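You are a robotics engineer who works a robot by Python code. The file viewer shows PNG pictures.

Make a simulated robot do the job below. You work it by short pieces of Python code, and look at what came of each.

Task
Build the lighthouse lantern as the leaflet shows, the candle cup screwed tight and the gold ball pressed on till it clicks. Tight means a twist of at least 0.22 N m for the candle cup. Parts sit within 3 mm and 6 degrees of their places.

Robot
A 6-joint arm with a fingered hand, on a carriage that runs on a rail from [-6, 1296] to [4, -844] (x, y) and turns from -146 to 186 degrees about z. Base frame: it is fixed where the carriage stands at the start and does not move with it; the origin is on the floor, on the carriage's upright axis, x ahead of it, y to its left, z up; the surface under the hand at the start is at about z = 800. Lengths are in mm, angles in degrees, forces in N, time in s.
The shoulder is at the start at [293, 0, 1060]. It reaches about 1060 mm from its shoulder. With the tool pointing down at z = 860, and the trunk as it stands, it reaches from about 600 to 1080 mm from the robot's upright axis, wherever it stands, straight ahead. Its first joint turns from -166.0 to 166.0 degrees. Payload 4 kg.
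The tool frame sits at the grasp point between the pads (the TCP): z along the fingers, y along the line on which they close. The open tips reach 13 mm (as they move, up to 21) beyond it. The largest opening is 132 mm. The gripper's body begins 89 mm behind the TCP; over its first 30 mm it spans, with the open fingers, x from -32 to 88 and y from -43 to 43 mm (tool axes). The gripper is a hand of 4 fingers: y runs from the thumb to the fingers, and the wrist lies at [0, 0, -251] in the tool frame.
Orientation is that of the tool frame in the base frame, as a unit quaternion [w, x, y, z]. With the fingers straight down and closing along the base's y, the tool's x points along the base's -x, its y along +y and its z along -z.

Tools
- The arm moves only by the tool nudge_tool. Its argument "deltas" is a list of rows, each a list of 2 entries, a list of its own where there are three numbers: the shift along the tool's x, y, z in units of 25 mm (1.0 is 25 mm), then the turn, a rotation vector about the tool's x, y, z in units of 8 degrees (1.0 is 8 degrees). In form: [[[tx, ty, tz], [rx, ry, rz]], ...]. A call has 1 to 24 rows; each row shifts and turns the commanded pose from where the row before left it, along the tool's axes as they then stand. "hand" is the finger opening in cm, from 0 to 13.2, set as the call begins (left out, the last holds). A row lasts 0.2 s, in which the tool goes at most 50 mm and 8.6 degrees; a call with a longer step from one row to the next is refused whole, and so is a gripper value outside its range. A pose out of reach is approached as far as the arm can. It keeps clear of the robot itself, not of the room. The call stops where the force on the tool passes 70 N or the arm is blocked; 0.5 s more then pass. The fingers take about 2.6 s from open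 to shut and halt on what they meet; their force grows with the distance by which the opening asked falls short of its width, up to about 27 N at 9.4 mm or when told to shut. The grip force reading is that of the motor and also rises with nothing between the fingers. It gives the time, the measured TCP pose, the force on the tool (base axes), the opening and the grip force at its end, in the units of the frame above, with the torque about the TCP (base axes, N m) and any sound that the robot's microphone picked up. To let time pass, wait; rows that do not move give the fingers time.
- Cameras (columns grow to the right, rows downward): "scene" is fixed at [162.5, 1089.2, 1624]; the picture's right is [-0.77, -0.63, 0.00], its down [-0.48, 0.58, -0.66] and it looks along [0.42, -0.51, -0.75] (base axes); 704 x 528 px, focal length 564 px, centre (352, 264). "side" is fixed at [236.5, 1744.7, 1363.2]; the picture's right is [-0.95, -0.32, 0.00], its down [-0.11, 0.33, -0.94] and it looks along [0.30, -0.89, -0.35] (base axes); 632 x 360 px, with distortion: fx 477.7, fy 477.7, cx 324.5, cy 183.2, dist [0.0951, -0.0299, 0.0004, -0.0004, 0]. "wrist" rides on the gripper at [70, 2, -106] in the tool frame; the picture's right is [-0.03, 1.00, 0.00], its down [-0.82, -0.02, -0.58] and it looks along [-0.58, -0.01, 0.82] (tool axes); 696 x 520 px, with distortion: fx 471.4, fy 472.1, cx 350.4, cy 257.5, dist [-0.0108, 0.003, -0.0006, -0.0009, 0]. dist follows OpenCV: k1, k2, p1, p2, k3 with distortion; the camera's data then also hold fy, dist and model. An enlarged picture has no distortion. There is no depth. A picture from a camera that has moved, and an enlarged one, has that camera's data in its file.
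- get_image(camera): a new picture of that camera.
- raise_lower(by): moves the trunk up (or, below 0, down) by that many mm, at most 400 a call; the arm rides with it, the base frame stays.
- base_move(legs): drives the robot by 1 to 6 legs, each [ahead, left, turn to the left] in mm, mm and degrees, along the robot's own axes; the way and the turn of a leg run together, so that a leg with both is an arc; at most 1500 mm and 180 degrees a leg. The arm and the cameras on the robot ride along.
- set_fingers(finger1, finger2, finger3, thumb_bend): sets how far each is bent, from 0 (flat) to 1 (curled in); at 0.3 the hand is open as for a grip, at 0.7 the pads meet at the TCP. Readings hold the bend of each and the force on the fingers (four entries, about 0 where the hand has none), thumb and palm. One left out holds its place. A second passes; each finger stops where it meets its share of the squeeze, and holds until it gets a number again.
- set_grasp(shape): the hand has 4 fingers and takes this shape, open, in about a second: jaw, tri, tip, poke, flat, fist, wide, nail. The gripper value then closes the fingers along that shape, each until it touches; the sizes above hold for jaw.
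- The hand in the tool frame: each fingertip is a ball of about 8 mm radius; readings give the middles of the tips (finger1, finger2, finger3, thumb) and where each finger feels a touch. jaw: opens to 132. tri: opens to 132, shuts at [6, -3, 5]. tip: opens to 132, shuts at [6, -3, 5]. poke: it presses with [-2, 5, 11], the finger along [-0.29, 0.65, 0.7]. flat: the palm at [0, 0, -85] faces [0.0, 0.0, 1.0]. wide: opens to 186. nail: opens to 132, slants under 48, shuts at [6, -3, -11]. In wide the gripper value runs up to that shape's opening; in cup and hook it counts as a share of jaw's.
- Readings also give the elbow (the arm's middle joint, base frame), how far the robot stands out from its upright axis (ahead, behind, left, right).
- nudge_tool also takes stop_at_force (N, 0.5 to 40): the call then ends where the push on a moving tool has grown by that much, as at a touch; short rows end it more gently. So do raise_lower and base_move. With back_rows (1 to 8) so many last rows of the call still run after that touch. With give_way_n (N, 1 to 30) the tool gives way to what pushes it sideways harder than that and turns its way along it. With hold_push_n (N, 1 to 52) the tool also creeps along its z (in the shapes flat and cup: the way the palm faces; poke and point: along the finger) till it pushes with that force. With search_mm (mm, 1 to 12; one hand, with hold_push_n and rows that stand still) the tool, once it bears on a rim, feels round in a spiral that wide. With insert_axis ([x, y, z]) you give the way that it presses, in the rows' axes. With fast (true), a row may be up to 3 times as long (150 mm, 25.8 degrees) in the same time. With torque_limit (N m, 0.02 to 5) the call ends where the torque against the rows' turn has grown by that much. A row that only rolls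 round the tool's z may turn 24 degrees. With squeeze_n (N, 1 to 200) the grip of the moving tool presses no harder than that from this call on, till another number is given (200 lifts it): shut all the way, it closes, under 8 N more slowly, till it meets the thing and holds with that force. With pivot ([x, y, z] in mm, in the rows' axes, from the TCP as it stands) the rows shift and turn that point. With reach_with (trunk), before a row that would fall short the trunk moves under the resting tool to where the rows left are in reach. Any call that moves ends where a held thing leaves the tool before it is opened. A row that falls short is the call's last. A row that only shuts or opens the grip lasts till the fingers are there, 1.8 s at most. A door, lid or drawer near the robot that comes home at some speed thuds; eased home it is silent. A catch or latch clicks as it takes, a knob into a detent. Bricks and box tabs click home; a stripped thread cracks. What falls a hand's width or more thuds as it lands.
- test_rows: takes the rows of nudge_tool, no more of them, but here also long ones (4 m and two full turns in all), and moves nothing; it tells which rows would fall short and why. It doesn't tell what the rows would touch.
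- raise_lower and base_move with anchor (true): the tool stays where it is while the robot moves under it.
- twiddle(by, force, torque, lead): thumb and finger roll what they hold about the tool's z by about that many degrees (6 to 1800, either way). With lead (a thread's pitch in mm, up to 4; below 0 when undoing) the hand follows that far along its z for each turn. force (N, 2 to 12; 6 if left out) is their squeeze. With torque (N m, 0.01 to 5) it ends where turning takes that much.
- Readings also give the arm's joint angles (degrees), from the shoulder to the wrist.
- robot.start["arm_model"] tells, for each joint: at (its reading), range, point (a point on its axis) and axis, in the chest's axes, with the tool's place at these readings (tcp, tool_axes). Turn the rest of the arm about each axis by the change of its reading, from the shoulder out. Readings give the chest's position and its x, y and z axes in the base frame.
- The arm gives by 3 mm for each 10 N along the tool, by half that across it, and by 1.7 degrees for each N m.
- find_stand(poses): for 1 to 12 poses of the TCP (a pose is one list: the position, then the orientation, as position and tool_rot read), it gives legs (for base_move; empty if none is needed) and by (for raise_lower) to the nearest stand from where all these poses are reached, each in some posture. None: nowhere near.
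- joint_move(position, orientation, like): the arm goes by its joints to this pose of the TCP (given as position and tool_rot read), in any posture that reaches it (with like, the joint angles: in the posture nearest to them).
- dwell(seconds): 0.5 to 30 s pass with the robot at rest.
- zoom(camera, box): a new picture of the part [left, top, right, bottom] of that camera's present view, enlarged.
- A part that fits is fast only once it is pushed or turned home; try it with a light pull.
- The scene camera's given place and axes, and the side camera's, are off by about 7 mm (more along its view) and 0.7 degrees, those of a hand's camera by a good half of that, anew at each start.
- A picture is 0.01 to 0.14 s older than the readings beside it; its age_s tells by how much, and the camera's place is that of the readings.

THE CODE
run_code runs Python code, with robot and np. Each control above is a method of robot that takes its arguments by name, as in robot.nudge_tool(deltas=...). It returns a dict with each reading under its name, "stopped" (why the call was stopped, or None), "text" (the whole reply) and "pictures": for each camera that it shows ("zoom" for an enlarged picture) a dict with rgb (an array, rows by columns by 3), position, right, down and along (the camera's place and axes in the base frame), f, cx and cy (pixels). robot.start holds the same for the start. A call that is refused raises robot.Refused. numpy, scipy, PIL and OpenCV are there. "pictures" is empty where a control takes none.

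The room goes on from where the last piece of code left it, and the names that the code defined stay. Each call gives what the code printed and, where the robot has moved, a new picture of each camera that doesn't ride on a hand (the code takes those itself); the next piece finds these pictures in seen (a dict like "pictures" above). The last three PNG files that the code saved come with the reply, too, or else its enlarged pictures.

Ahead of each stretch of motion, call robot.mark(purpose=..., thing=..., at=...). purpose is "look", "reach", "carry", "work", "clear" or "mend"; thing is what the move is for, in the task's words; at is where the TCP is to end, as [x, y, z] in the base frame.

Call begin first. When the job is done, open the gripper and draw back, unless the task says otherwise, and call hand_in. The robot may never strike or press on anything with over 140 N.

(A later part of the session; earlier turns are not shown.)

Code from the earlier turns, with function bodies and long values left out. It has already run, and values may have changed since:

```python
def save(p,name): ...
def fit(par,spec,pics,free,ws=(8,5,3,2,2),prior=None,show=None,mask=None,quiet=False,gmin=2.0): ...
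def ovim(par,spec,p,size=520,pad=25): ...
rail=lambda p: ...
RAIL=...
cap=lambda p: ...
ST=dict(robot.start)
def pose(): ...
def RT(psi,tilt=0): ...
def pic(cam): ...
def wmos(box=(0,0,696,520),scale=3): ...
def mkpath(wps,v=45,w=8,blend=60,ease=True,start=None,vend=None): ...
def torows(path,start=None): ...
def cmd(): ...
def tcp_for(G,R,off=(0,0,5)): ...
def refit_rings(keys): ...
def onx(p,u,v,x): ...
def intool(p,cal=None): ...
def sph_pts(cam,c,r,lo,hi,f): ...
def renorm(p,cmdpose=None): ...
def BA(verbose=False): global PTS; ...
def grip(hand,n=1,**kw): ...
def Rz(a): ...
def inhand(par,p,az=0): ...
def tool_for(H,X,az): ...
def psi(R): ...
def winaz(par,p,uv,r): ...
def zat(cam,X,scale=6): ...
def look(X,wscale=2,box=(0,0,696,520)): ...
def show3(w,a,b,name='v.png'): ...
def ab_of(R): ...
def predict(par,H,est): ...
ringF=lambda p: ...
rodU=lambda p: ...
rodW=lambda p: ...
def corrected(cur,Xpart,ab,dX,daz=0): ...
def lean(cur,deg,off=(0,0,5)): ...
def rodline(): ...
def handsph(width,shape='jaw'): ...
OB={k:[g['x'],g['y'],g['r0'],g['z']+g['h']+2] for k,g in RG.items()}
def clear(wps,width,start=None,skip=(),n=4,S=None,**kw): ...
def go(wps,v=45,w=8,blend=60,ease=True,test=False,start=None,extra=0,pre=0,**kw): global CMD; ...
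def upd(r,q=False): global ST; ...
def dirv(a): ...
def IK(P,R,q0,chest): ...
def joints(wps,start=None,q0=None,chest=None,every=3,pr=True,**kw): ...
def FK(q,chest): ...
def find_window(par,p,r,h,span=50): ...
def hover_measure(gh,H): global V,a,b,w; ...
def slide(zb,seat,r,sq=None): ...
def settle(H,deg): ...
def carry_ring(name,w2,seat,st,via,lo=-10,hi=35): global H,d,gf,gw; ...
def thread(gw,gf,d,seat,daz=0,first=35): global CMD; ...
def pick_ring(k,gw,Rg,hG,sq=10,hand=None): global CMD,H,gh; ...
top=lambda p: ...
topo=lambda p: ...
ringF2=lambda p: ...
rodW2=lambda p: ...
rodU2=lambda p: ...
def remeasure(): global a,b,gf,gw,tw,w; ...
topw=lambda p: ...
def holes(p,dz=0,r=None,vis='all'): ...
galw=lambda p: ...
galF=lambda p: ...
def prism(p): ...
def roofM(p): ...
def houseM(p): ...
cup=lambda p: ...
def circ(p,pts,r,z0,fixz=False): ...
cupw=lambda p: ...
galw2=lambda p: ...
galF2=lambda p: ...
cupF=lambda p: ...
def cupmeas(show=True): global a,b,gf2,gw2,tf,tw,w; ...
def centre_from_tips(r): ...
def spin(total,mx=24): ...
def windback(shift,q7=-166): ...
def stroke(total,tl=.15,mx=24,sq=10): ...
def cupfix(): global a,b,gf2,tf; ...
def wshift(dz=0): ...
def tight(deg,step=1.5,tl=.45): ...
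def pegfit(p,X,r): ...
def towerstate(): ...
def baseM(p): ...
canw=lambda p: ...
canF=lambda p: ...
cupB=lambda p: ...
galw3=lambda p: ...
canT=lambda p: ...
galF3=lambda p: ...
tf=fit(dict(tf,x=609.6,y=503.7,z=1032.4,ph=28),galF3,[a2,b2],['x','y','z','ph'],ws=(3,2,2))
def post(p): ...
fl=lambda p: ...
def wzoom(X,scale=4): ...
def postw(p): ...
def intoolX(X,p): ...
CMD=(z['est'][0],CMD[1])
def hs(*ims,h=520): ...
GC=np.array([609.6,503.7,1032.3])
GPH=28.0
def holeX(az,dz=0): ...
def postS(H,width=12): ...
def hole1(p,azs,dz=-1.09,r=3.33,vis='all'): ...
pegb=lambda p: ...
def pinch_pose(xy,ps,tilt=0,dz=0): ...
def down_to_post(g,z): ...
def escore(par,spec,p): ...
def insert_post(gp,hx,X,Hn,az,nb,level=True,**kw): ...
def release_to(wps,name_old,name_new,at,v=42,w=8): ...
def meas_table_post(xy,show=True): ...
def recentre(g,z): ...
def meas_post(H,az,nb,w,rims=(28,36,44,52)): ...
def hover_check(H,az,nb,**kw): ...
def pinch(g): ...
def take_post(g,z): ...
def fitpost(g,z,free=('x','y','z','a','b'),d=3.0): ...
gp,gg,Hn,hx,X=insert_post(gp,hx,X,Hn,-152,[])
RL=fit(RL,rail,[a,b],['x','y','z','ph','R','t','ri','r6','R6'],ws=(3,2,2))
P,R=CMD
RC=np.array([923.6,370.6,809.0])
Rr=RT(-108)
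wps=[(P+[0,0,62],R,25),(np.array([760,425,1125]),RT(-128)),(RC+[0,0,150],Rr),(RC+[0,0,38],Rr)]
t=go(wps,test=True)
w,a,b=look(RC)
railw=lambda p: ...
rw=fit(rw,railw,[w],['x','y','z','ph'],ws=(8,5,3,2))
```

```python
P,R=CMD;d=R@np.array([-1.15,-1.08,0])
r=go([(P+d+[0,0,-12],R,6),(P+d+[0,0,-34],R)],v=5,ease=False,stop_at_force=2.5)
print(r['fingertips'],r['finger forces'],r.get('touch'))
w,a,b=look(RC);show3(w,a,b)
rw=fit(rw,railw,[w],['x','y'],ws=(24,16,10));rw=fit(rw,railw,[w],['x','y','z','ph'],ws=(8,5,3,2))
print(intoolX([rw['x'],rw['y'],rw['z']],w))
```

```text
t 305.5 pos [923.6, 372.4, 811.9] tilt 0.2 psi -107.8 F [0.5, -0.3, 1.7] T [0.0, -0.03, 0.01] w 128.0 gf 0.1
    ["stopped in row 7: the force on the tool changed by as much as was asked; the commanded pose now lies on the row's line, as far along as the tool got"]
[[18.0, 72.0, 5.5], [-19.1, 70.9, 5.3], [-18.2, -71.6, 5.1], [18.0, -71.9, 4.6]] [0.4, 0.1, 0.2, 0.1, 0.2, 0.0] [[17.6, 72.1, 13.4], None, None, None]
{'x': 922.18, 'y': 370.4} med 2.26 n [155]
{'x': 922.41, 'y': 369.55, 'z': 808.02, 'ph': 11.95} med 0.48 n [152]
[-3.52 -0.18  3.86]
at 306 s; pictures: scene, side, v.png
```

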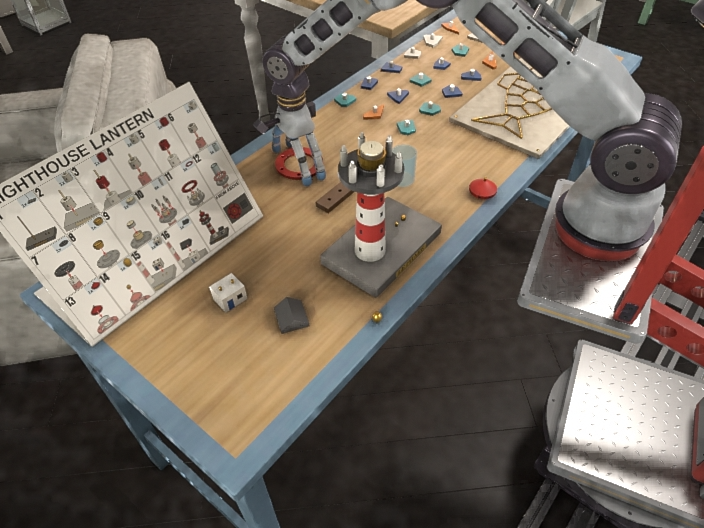

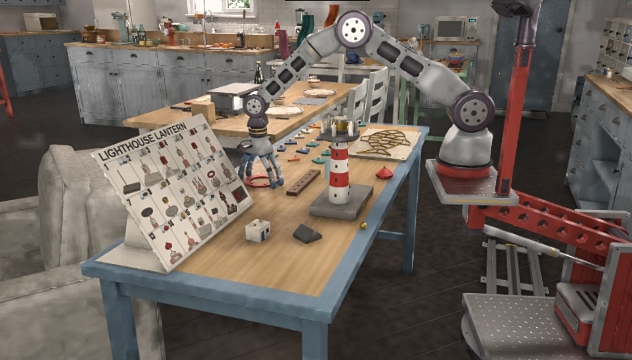

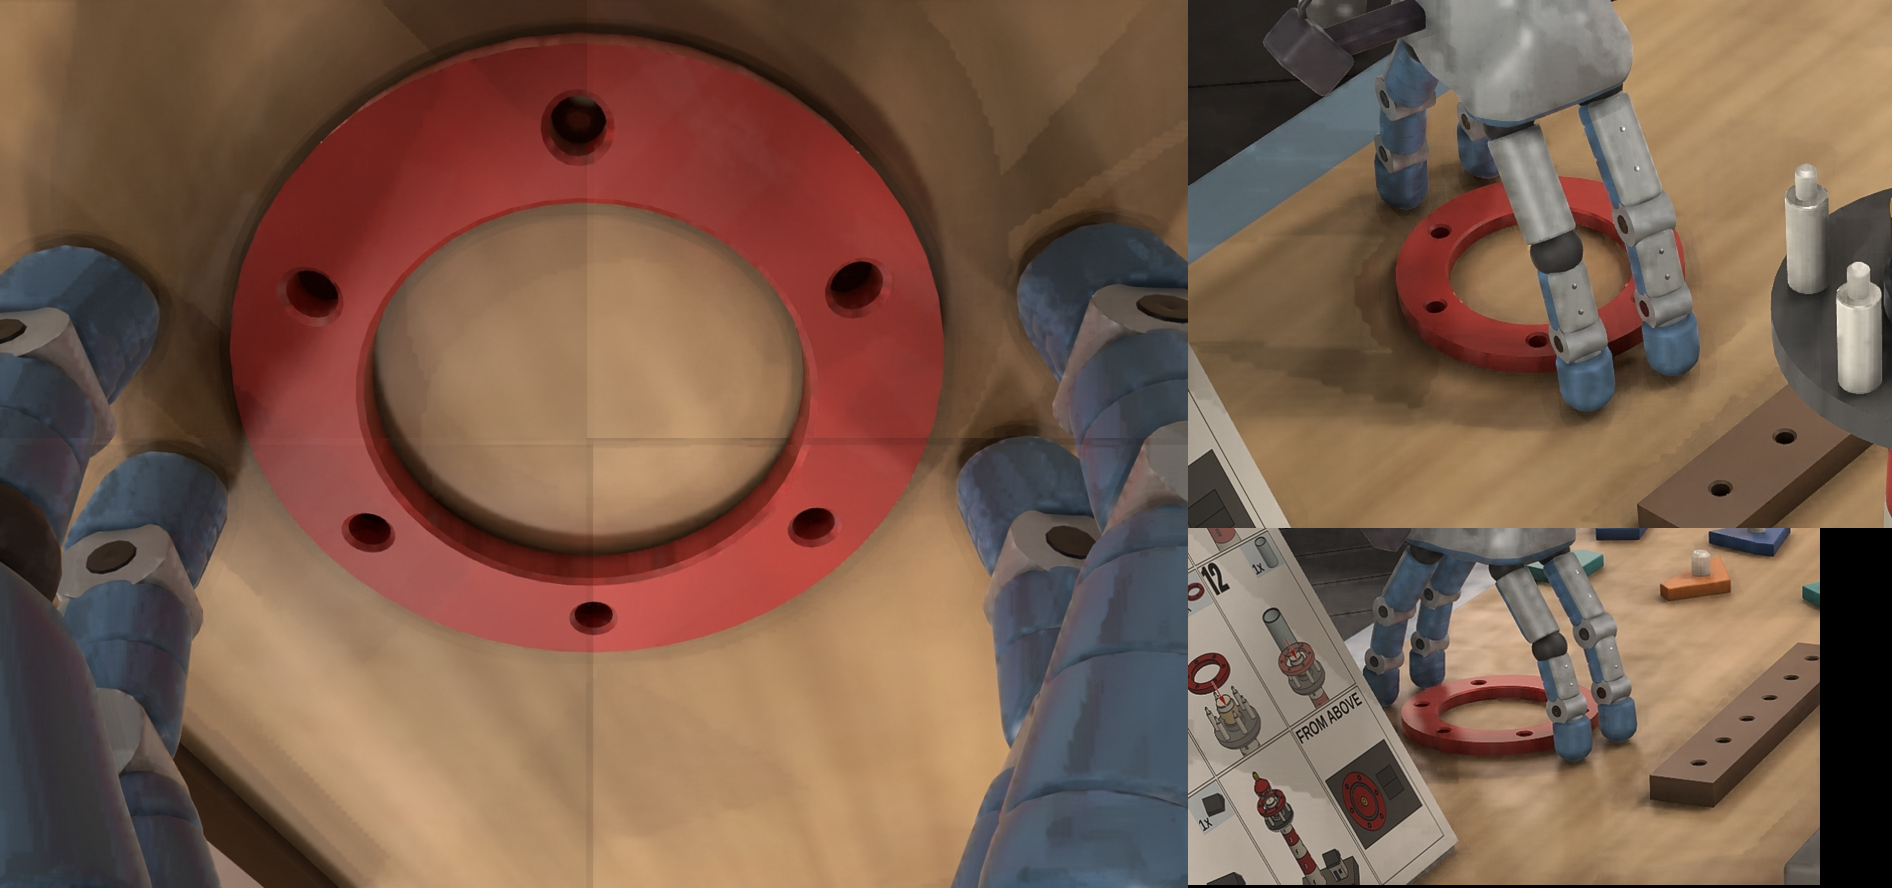

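```python
r=grip(0,squeeze_n=16);print(r.get('touch'))
if sum(r['finger forces'])<12:r=grip(0,squeeze_n=16)
w,a,b=look(RC);show3(w,a,b)
rw=fit(rw,railw,[w],['x','y'],ws=(24,16,10));rw=fit(rw,railw,[w],['x','y','z','ph','a','b'],ws=(8,5,3,2))
print(intoolX([rw['x'],rw['y'],rw['z']],w));save(ovim(rw,railw,w,size=900),'o.png')
```

```text
t 306.2 pos [923.8, 372.4, 812.1] tilt 0.0 psi -107.8 F [0.3, -1.1, 0.7] T [-0.02, -0.11, -0.02] w 116.8 gf 0.0
    ['mean force: [0.11, -0.1, 1.3]']
    [0.6, 0.4, 0.3, 0.0, 0.1, 0.0] [[18.3, 65.4, 5.4], [-18.0, 63.8, 5.2], [-17.8, -64.6, 5.8], [17.5, -66.0, 5.1]]
[[19.7, 69.2, 13.3], [-17.8, 67.4, 13.4], None, None]
t 306.9 pos [923.9, 372.4, 812.1] tilt 0.1 psi -107.8 F [0.7, -0.1, 1.3] T [-0.01, -0.08, 0.03] w 103.7 gf 2.0
    ['mean force: [0.05, 0.08, 1.52]']
    [2.0, 0.8, 0.3, 0.0, 1.6, 0.0] [[18.8, 57.8, 4.3], [-17.7, 58.9, 5.3], [-18.6, -63.0, 5.3], [17.5, -59.9, 4.9]]
{'x': 921.18, 'y': 369.46} med 1.17 n [155]
{'x': 921.29, 'y': 369.65, 'z': 808.42, 'ph': 11.59, 'a': -0.1, 'b': 0.01} med 0.38 n [152]
[-3.24 -1.66  4.12]
at 307 s; pictures: scene, side, v.png, o.png
```

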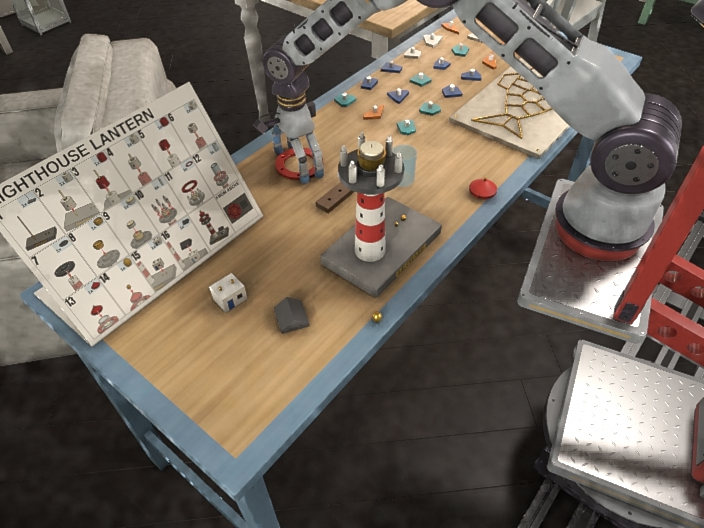

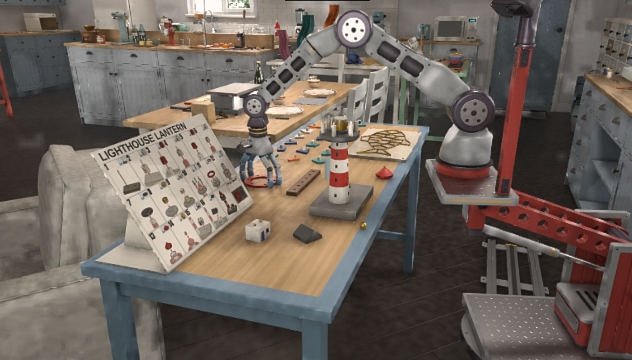

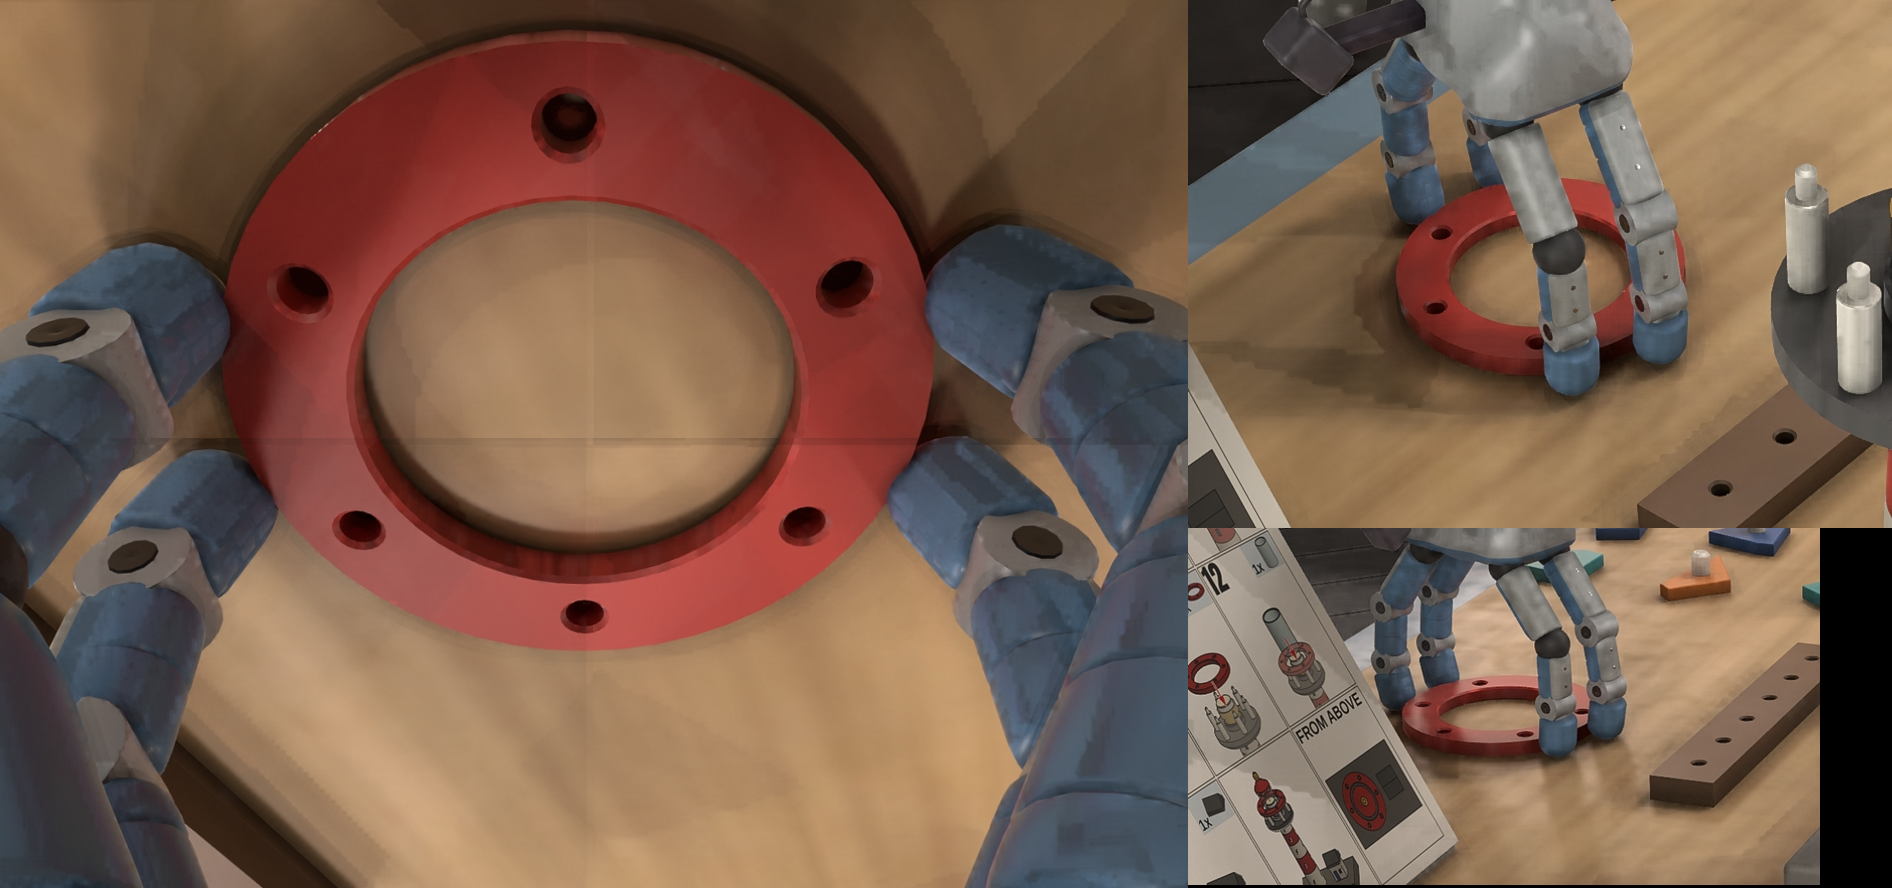

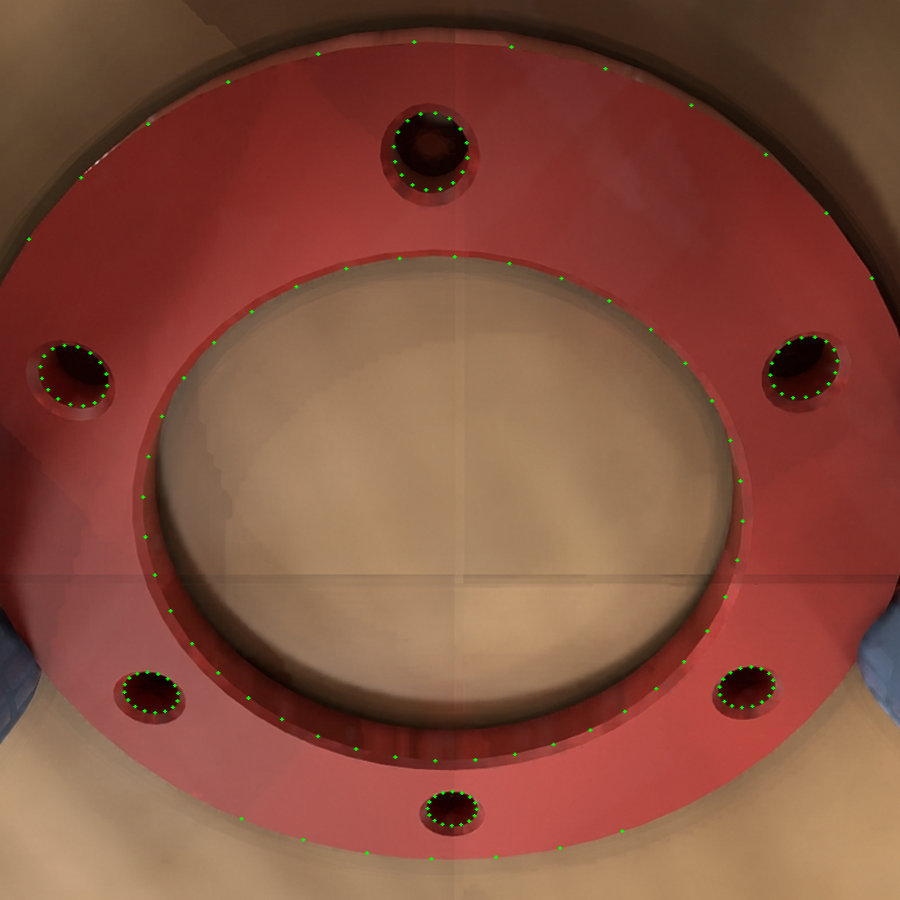

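```python
r=grip(0,n=2,squeeze_n=16);print(r.get('touch'))
w,a,b=look(RC)
rw=fit(rw,railw,[w],['x','y'],ws=(24,16,10));rw=fit(rw,railw,[w],['x','y','z','ph','a','b'],ws=(8,5,3,2))
print(intoolX([rw['x'],rw['y'],rw['z']],w))
```

```text
t 307.6 pos [922.7, 373.5, 813.1] tilt 0.0 psi -107.8 F [0.4, -0.6, 2.8] T [-0.01, -0.06, -0.04] w 99.6 gf 15.5
    ['mean force: [0.6, -0.05, 2.4]']
    [14.7, 14.3, 14.3, 0.1, 13.7, 0.0] [[18.2, 55.1, 4.7], [-18.5, 55.4, 4.9], [-18.7, -59.8, 5.3], [19.3, -59.8, 4.9]]
[[17.0, 52.3, 6.6], [-17.0, 51.6, 4.6], [-17.1, -56.2, 6.8], [18.7, -53.9, 4.4]]
{'x': 920.28, 'y': 370.15} med 0.99 n [155]
{'x': 920.38, 'y': 370.28, 'z': 808.67, 'ph': 11.53, 'a': -0.26, 'b': 0.2} med 0.47 n [152]
[-3.17 -2.16  4.37]
at 308 s; pictures: scene, side, 1209_zoom.png, 1210_zoom.png, 1211_zoom.png
```

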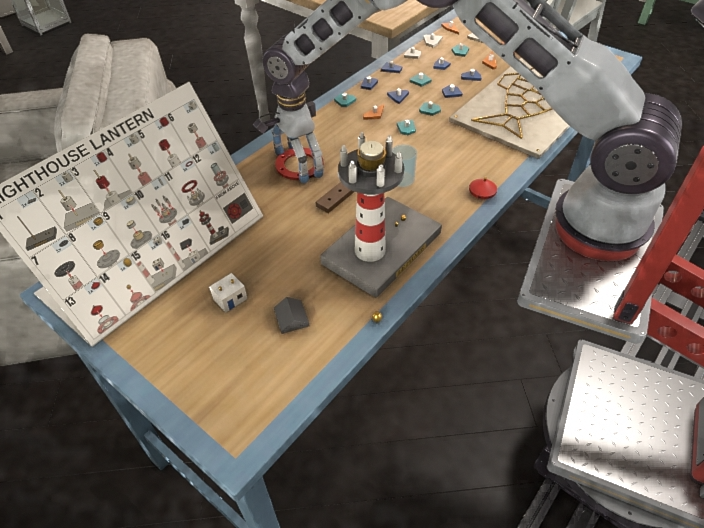

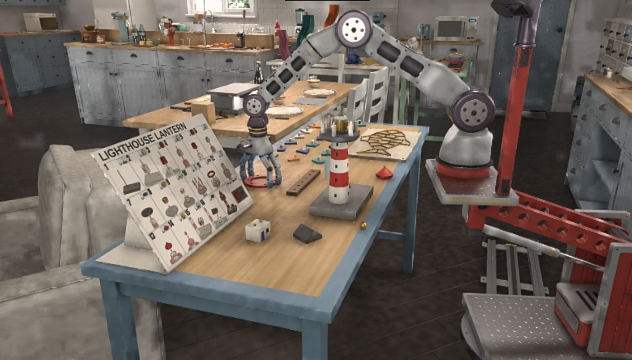

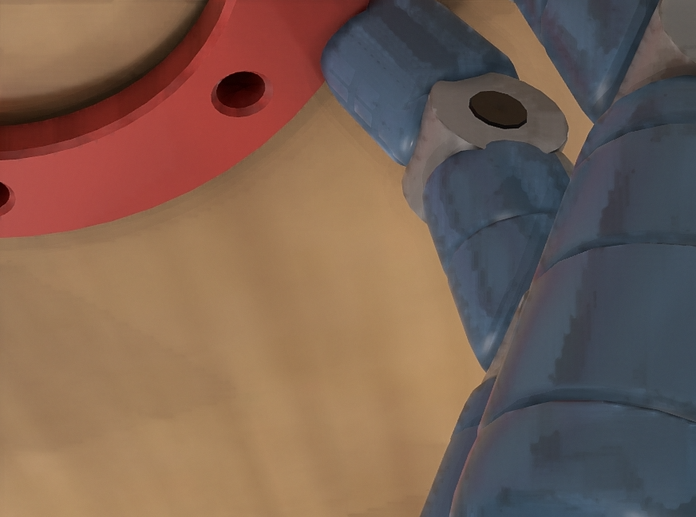

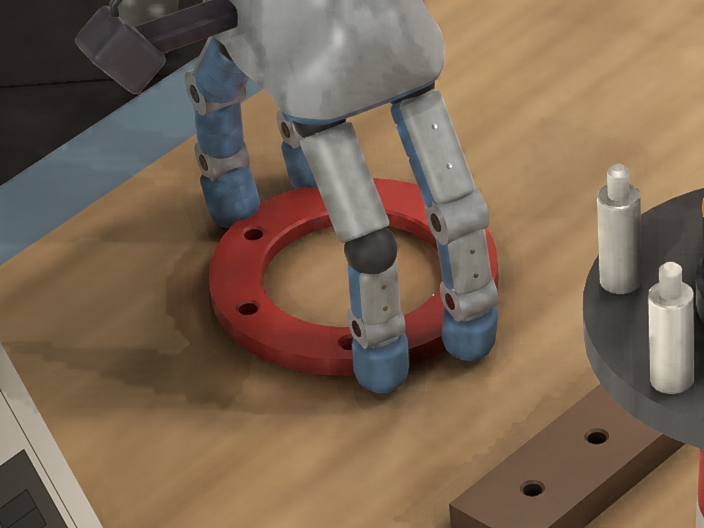

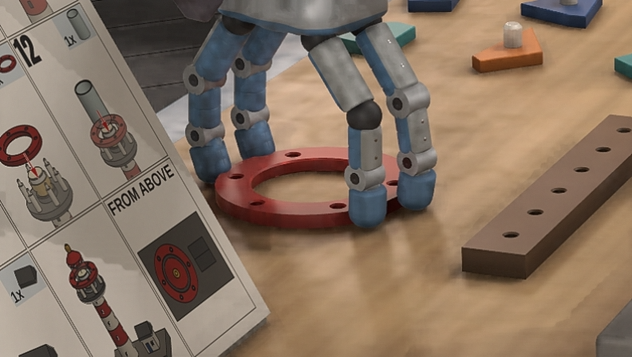

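```python
H=inhand(rw,w,rw['ph']);T=np.array([609.6,503.7,1071.5+8])
def ringS(H,Rr,ri,t,width):
    pts=[np.r_[H[0]+H[1]@np.r_[rr*dirv(A)[:2],-t/2],t/2] for A in range(0,360,8) for rr in np.linspace(ri+t/2,Rr-t/2,3)]
    return np.vstack([handsph(width),pts])
wps=[(CMD[0]+[0,0,50],CMD[1]),tool_for(H,[770,440,1135],23),tool_for(H,T+[0,0,48],27.9)+(30,),tool_for(H,T+[0,0,5.5],27.9)]
clear(wps,100,S=ringS(H,56,36,8,100),n=8);joints(wps)
robot.mark(purpose='carry',thing='red rail ring',at=tool_for(H,T+[0,0,-8.5],27.9)[0].round().tolist())
r=go(wps,v=36);print(r['finger forces'])
w,a,b=look(T+[0,0,-10]);show3(w,a,b)
rp_=predict(dict(rw,ph=27.9),H,w['est'])
rp_=fit(rp_,railw,[w],['x','y','z'],ws=(12,8));rp_=fit(rp_,railw,[w],['x','y','z','ph','a','b'],ws=(8,5,3,2));print(intoolX([rp_['x'],rp_['y'],rp_['z']],w))
```

```text
clear table (2.3, [924.0, 372.0, 818.0], [-18.0, -58.0, 5.0])
  clear q28 (6.0, [612.0, 507.0, 1089.0], [19.0, 38.0, 9.0])
  clear q148 (6.0, [612.0, 507.0, 1089.0], [20.0, -42.0, 8.0])
  clear q88 (6.0, [612.0, 507.0, 1089.0], [43.0, 2.0, 9.0])
  clear q-32 (6.0, [612.0, 507.0, 1089.0], [-29.0, 36.0, 8.0])
  clear q-92 (6.0, [612.0, 507.0, 1089.0], [-49.0, -3.0, 8.0])
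  clear q-152 (6.0, [612.0, 507.0, 1089.0], [-23.0, -44.0, 8.0])
  clear candle (17.7, [612.0, 507.0, 1089.0], [-43.0, -8.0, 8.0])
 min [-27.   6.   0.  81.  -0.  49.  31.   0.] max [  1.  50.   0. 111.   0.  72.  43.   0.] step [2. 2. 0. 3. 0. 3. 2.] end [-27.   7.   0. 111.   0.  62.  43.]
t 311.5 pos [608.0, 502.6, 1088.3] tilt 0.5 psi -91.6 F [0.0, -0.6, -1.0] T [0.02, -0.03, -0.04] w 98.5 gf 16.1
   err [-3.83 -4.19 -1.09] [ 0.18  0.09 -0.16] 18 rows
[13.8, 14.2, 14.1, 0.1, 13.8, 0.0]
{'x': 607.94, 'y': 500.98, 'z': 1084.59} med 0.93 n [154]
{'x': 607.99, 'y': 500.96, 'z': 1084.27, 'ph': 27.9, 'a': 0.05, 'b': 0.2} med 0.52 n [152]
[-3.01 -2.21  4.49]
at 312 s; pictures: scene, side, v.png
```

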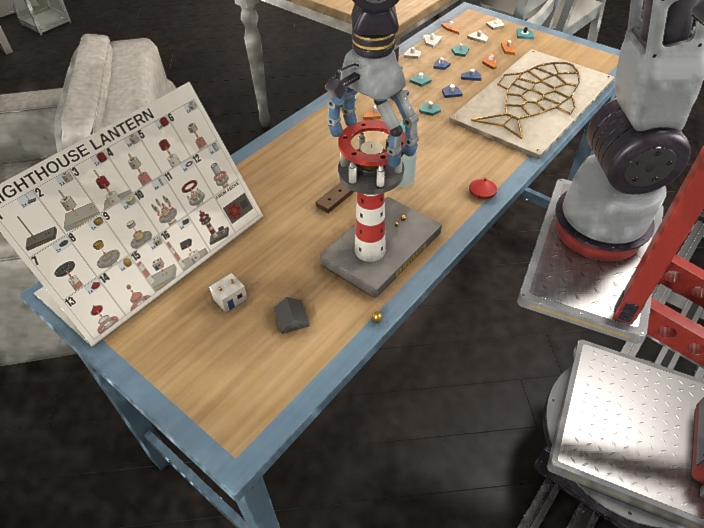

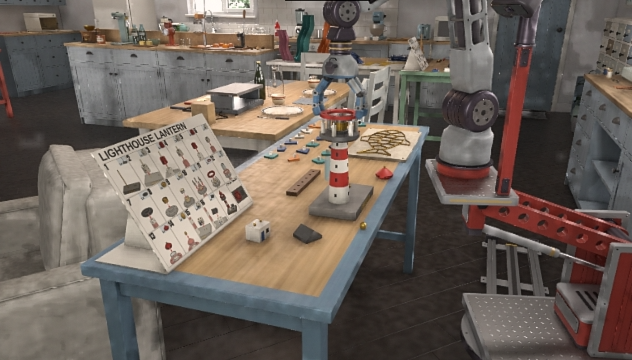

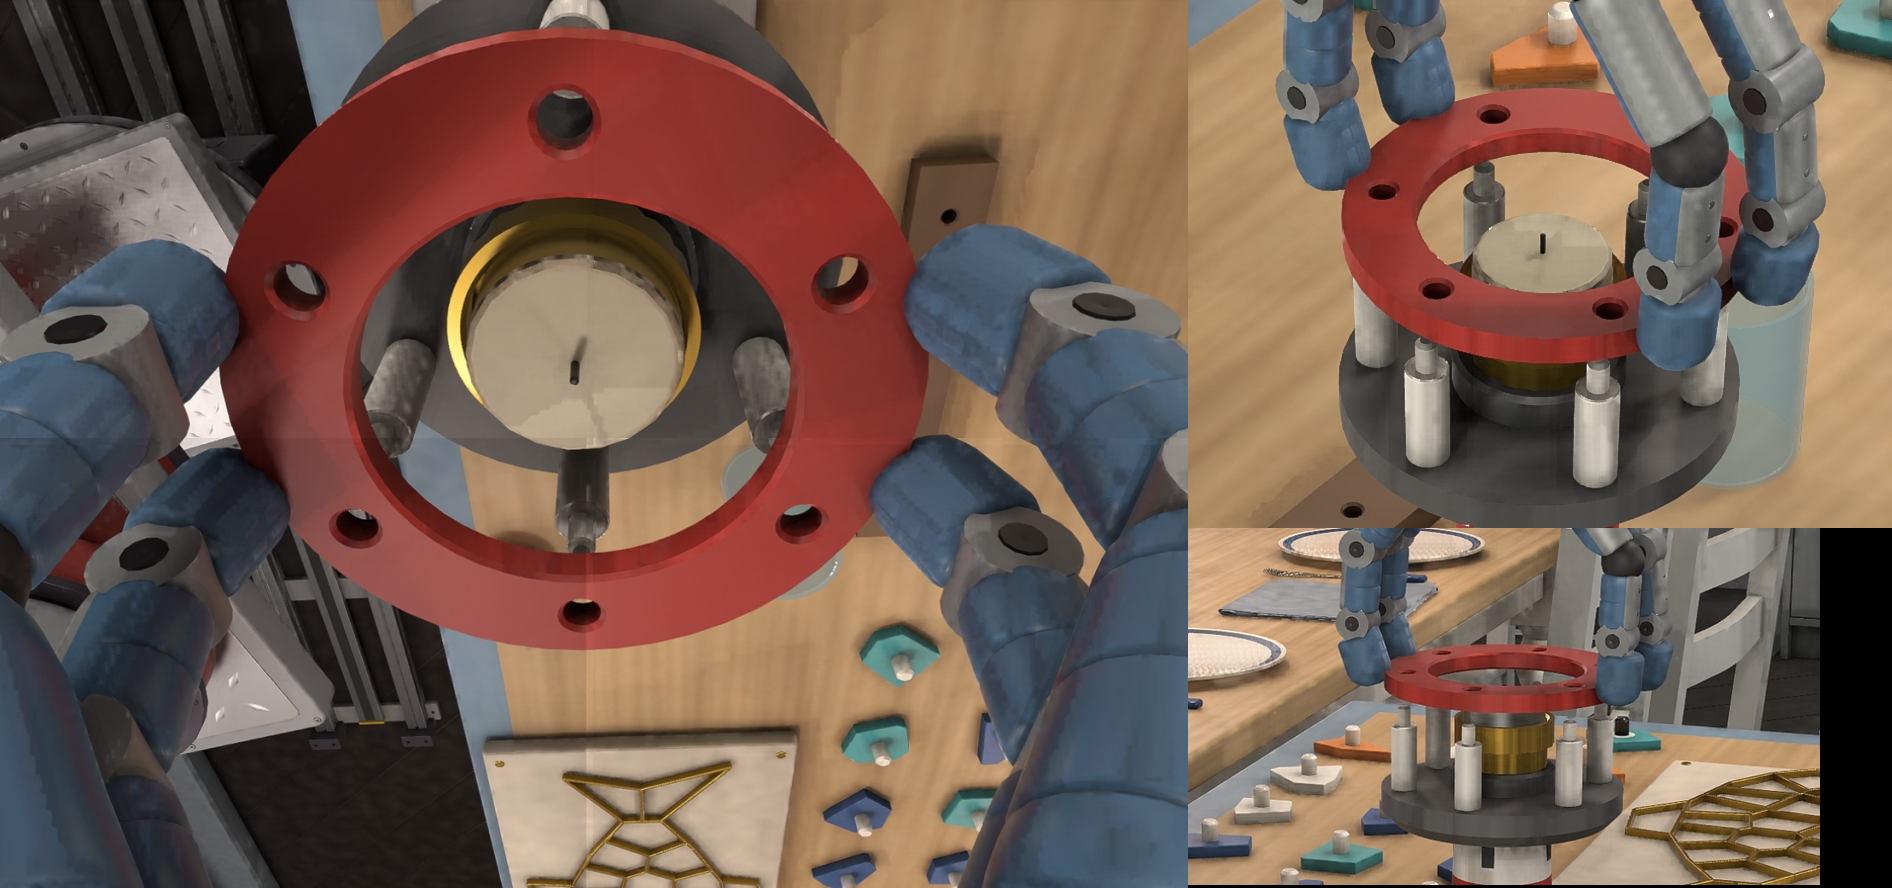

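```python
def postsspec(azs,lo=1,hi=28,base=True,peg=False):
    def sp(p):
        o=[]
        for A in azs:
            x,y=46*dirv(A+p['ph']-GPH)[:2];o.append(('s',lo,5.95,hi,5.95,x,y))
            if base:o.append(('c',0.3,5.95,(-60,60),x,y))
            if peg:o.append(('s',32,3,37,3,x,y))
        return o
    return sp
def rail_rel(w,a,b,rp_):
    rp_=fit(rp_,railw,[w],['x','y','z'],ws=(12,8),quiet=True);rp_=fit(rp_,railw,[w],['x','y','z','ph','a','b'],ws=(8,5,3,2))
    def spw(p):
        o=postsspec([-32,-152],2,22)(p)+postsspec([-92],12,28,False,False)(p)
        return o+[('c',0,p['R'],(20,45)),('c',0,p['R'],(-45,-20)),('c',0,p['R'],(140,168)),('c',0,p['R'],(192,220))]
    gw=fit(dict(tf,z=1031.8,ph=27.9),spw,[w],['x','y'],ws=(20,12,8),quiet=True);gw=fit(gw,spw,[w],['x','y','z','ph'],ws=(8,5,3,2),prior={'z':.5})
    print('WRIST gal-rail',np.array([gw[k]-rp_[k] for k in('x','y','z','ph')]))
    sp=lambda p:[('c',0,p['R'],(-75,75))]+postsspec([28,88,148,208],1,14)(p)
    gf=fit(dict(tf),sp,[a,b],['x','y','z','ph'],ws=(5,3,2))
    rs=lambda p:[('c',0,p['R'],(-90,25)),('c',-8,p['R'],(-80,25)),('c',-.7,p['ri'],(-130,60))]+[('c',-1.0,p['r6'],'all',*(46*dirv(p['ph']+60*i)[:2])) for i in (-1,0,1,2)]
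    rf=fit(dict(rp_,x=rp_['x']-gw['x']+gf['x'],y=rp_['y']-gw['y']+gf['y']),rs,[a,b],['x','y','z','ph','a','b'],ws=(6,4,3,2))
    print('FIXED gal-rail',np.array([gf[k]-rf[k] for k in('x','y','z','ph')]))
    save(np.vstack([hs(ovim(gw,spw,w,size=640),ovim(gf,sp,a,size=640),ovim(gf,sp,b,size=640),h=640),hs(ovim(rp_,railw,w,size=640),ovim(rf,rs,a,size=640),ovim(rf,rs,b,size=640),h=640)]),'o.png')
    return rp_,gw,gf,rf
rp_,gw,gf,rf=rail_rel(w,a,b,rp_)
```

```text
{'x': 607.99, 'y': 500.96, 'z': 1084.27, 'ph': 27.91, 'a': 0.05, 'b': 0.2} med 0.51 n [152]
{'x': 608.27, 'y': 504.65, 'z': 1030.85, 'ph': 27.49} med 0.29 n [93]
WRIST gal-rail [  0.28   3.69 -53.43  -0.42]
{'x': 610.42, 'y': 503.0, 'z': 1031.73, 'ph': 27.73} med 0.46 n [119, 123]
{'x': 608.85, 'y': 500.89, 'z': 1086.79, 'ph': 27.84, 'a': -0.12, 'b': 0.27} med 0.51 n [105, 93]
FIXED gal-rail [  1.57   2.11 -55.06  -0.11]
at 312 s; pictures: o.png
```

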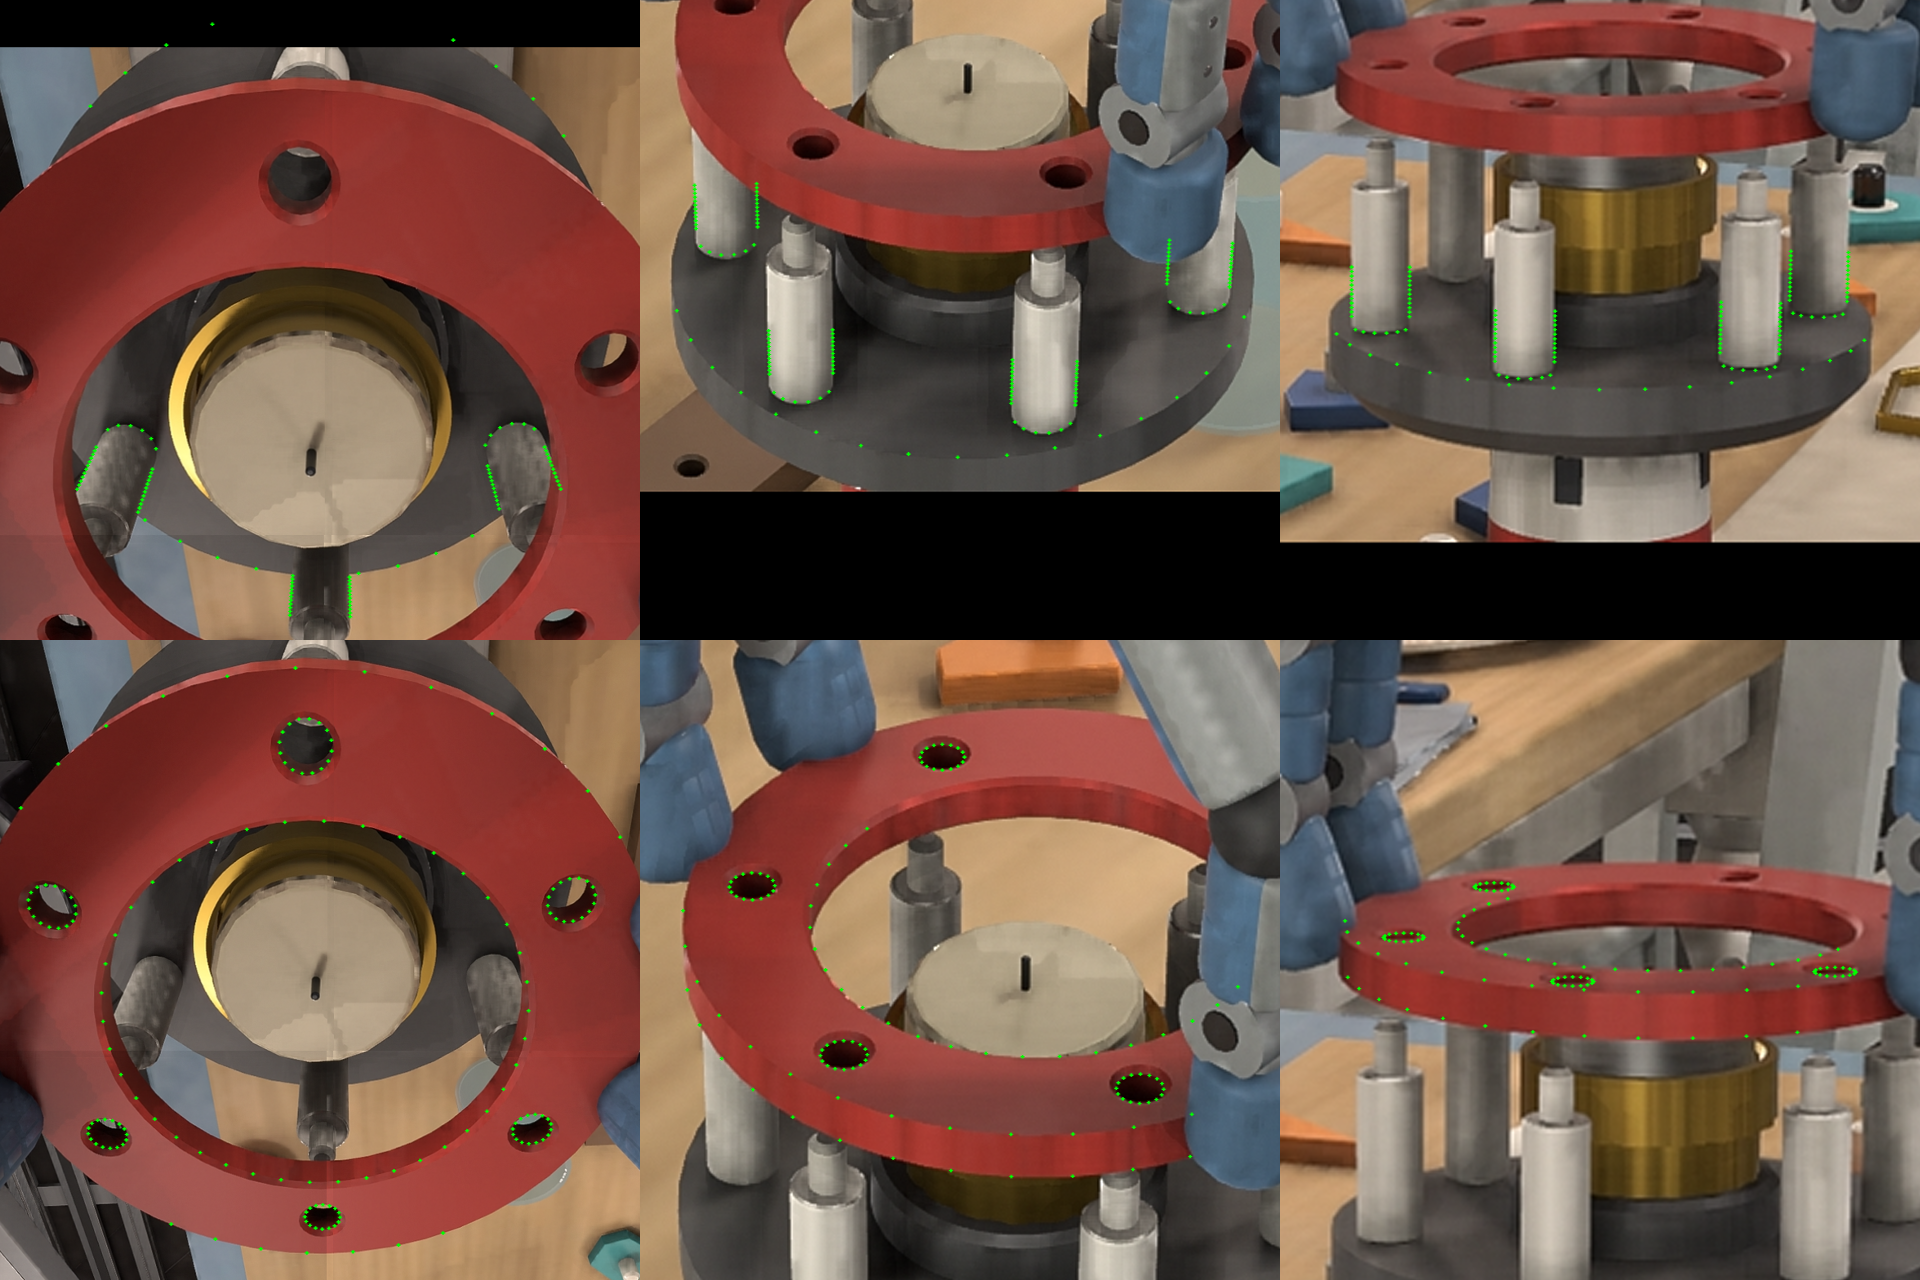

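```python
Hn=inhand(rp_,w,rp_['ph']);cur=CMD;Xc=cur[0]+cur[1]@Hn[0]
p1=corrected(cur,Xc,(0,0.2),np.array([0.9,2.9,-4.3]),-0.2)
r=go([p1],v=4,ease=False,stop_at_force=2.5)
w,a,b=look(T+[0,0,-10]);show3(w,a,b)
rp_=predict(dict(rp_),Hn,w['est']);rp_,gw,gf,rf=rail_rel(w,a,b,rp_)
```

```text
t 312.4 pos [611.0, 505.8, 1085.5] tilt 0.5 psi -91.6 F [-0.3, 0.2, 0.1] T [0.04, -0.01, 0.0] w 98.4 gf 16.0
   err [-1.73 -3.88  0.4 ] [0.18 0.29 0.04] 2 rows
{'x': 609.39, 'y': 503.84, 'z': 1080.89, 'ph': 27.82, 'a': -0.04, 'b': 0.27} med 0.45 n [152]
{'x': 609.18, 'y': 503.99, 'z': 1030.89, 'ph': 27.51} med 0.2 n [91]
WRIST gal-rail [ -0.2    0.15 -50.    -0.3 ]
{'x': 610.42, 'y': 503.07, 'z': 1031.78, 'ph': 27.77} med 0.44 n [109, 125]
{'x': 609.4, 'y': 504.14, 'z': 1083.04, 'ph': 27.94, 'a': -0.22, 'b': 0.27} med 0.4 n [109, 89]
FIXED gal-rail [  1.02  -1.07 -51.27  -0.17]
at 312 s; pictures: scene, side, v.png, o.png
```

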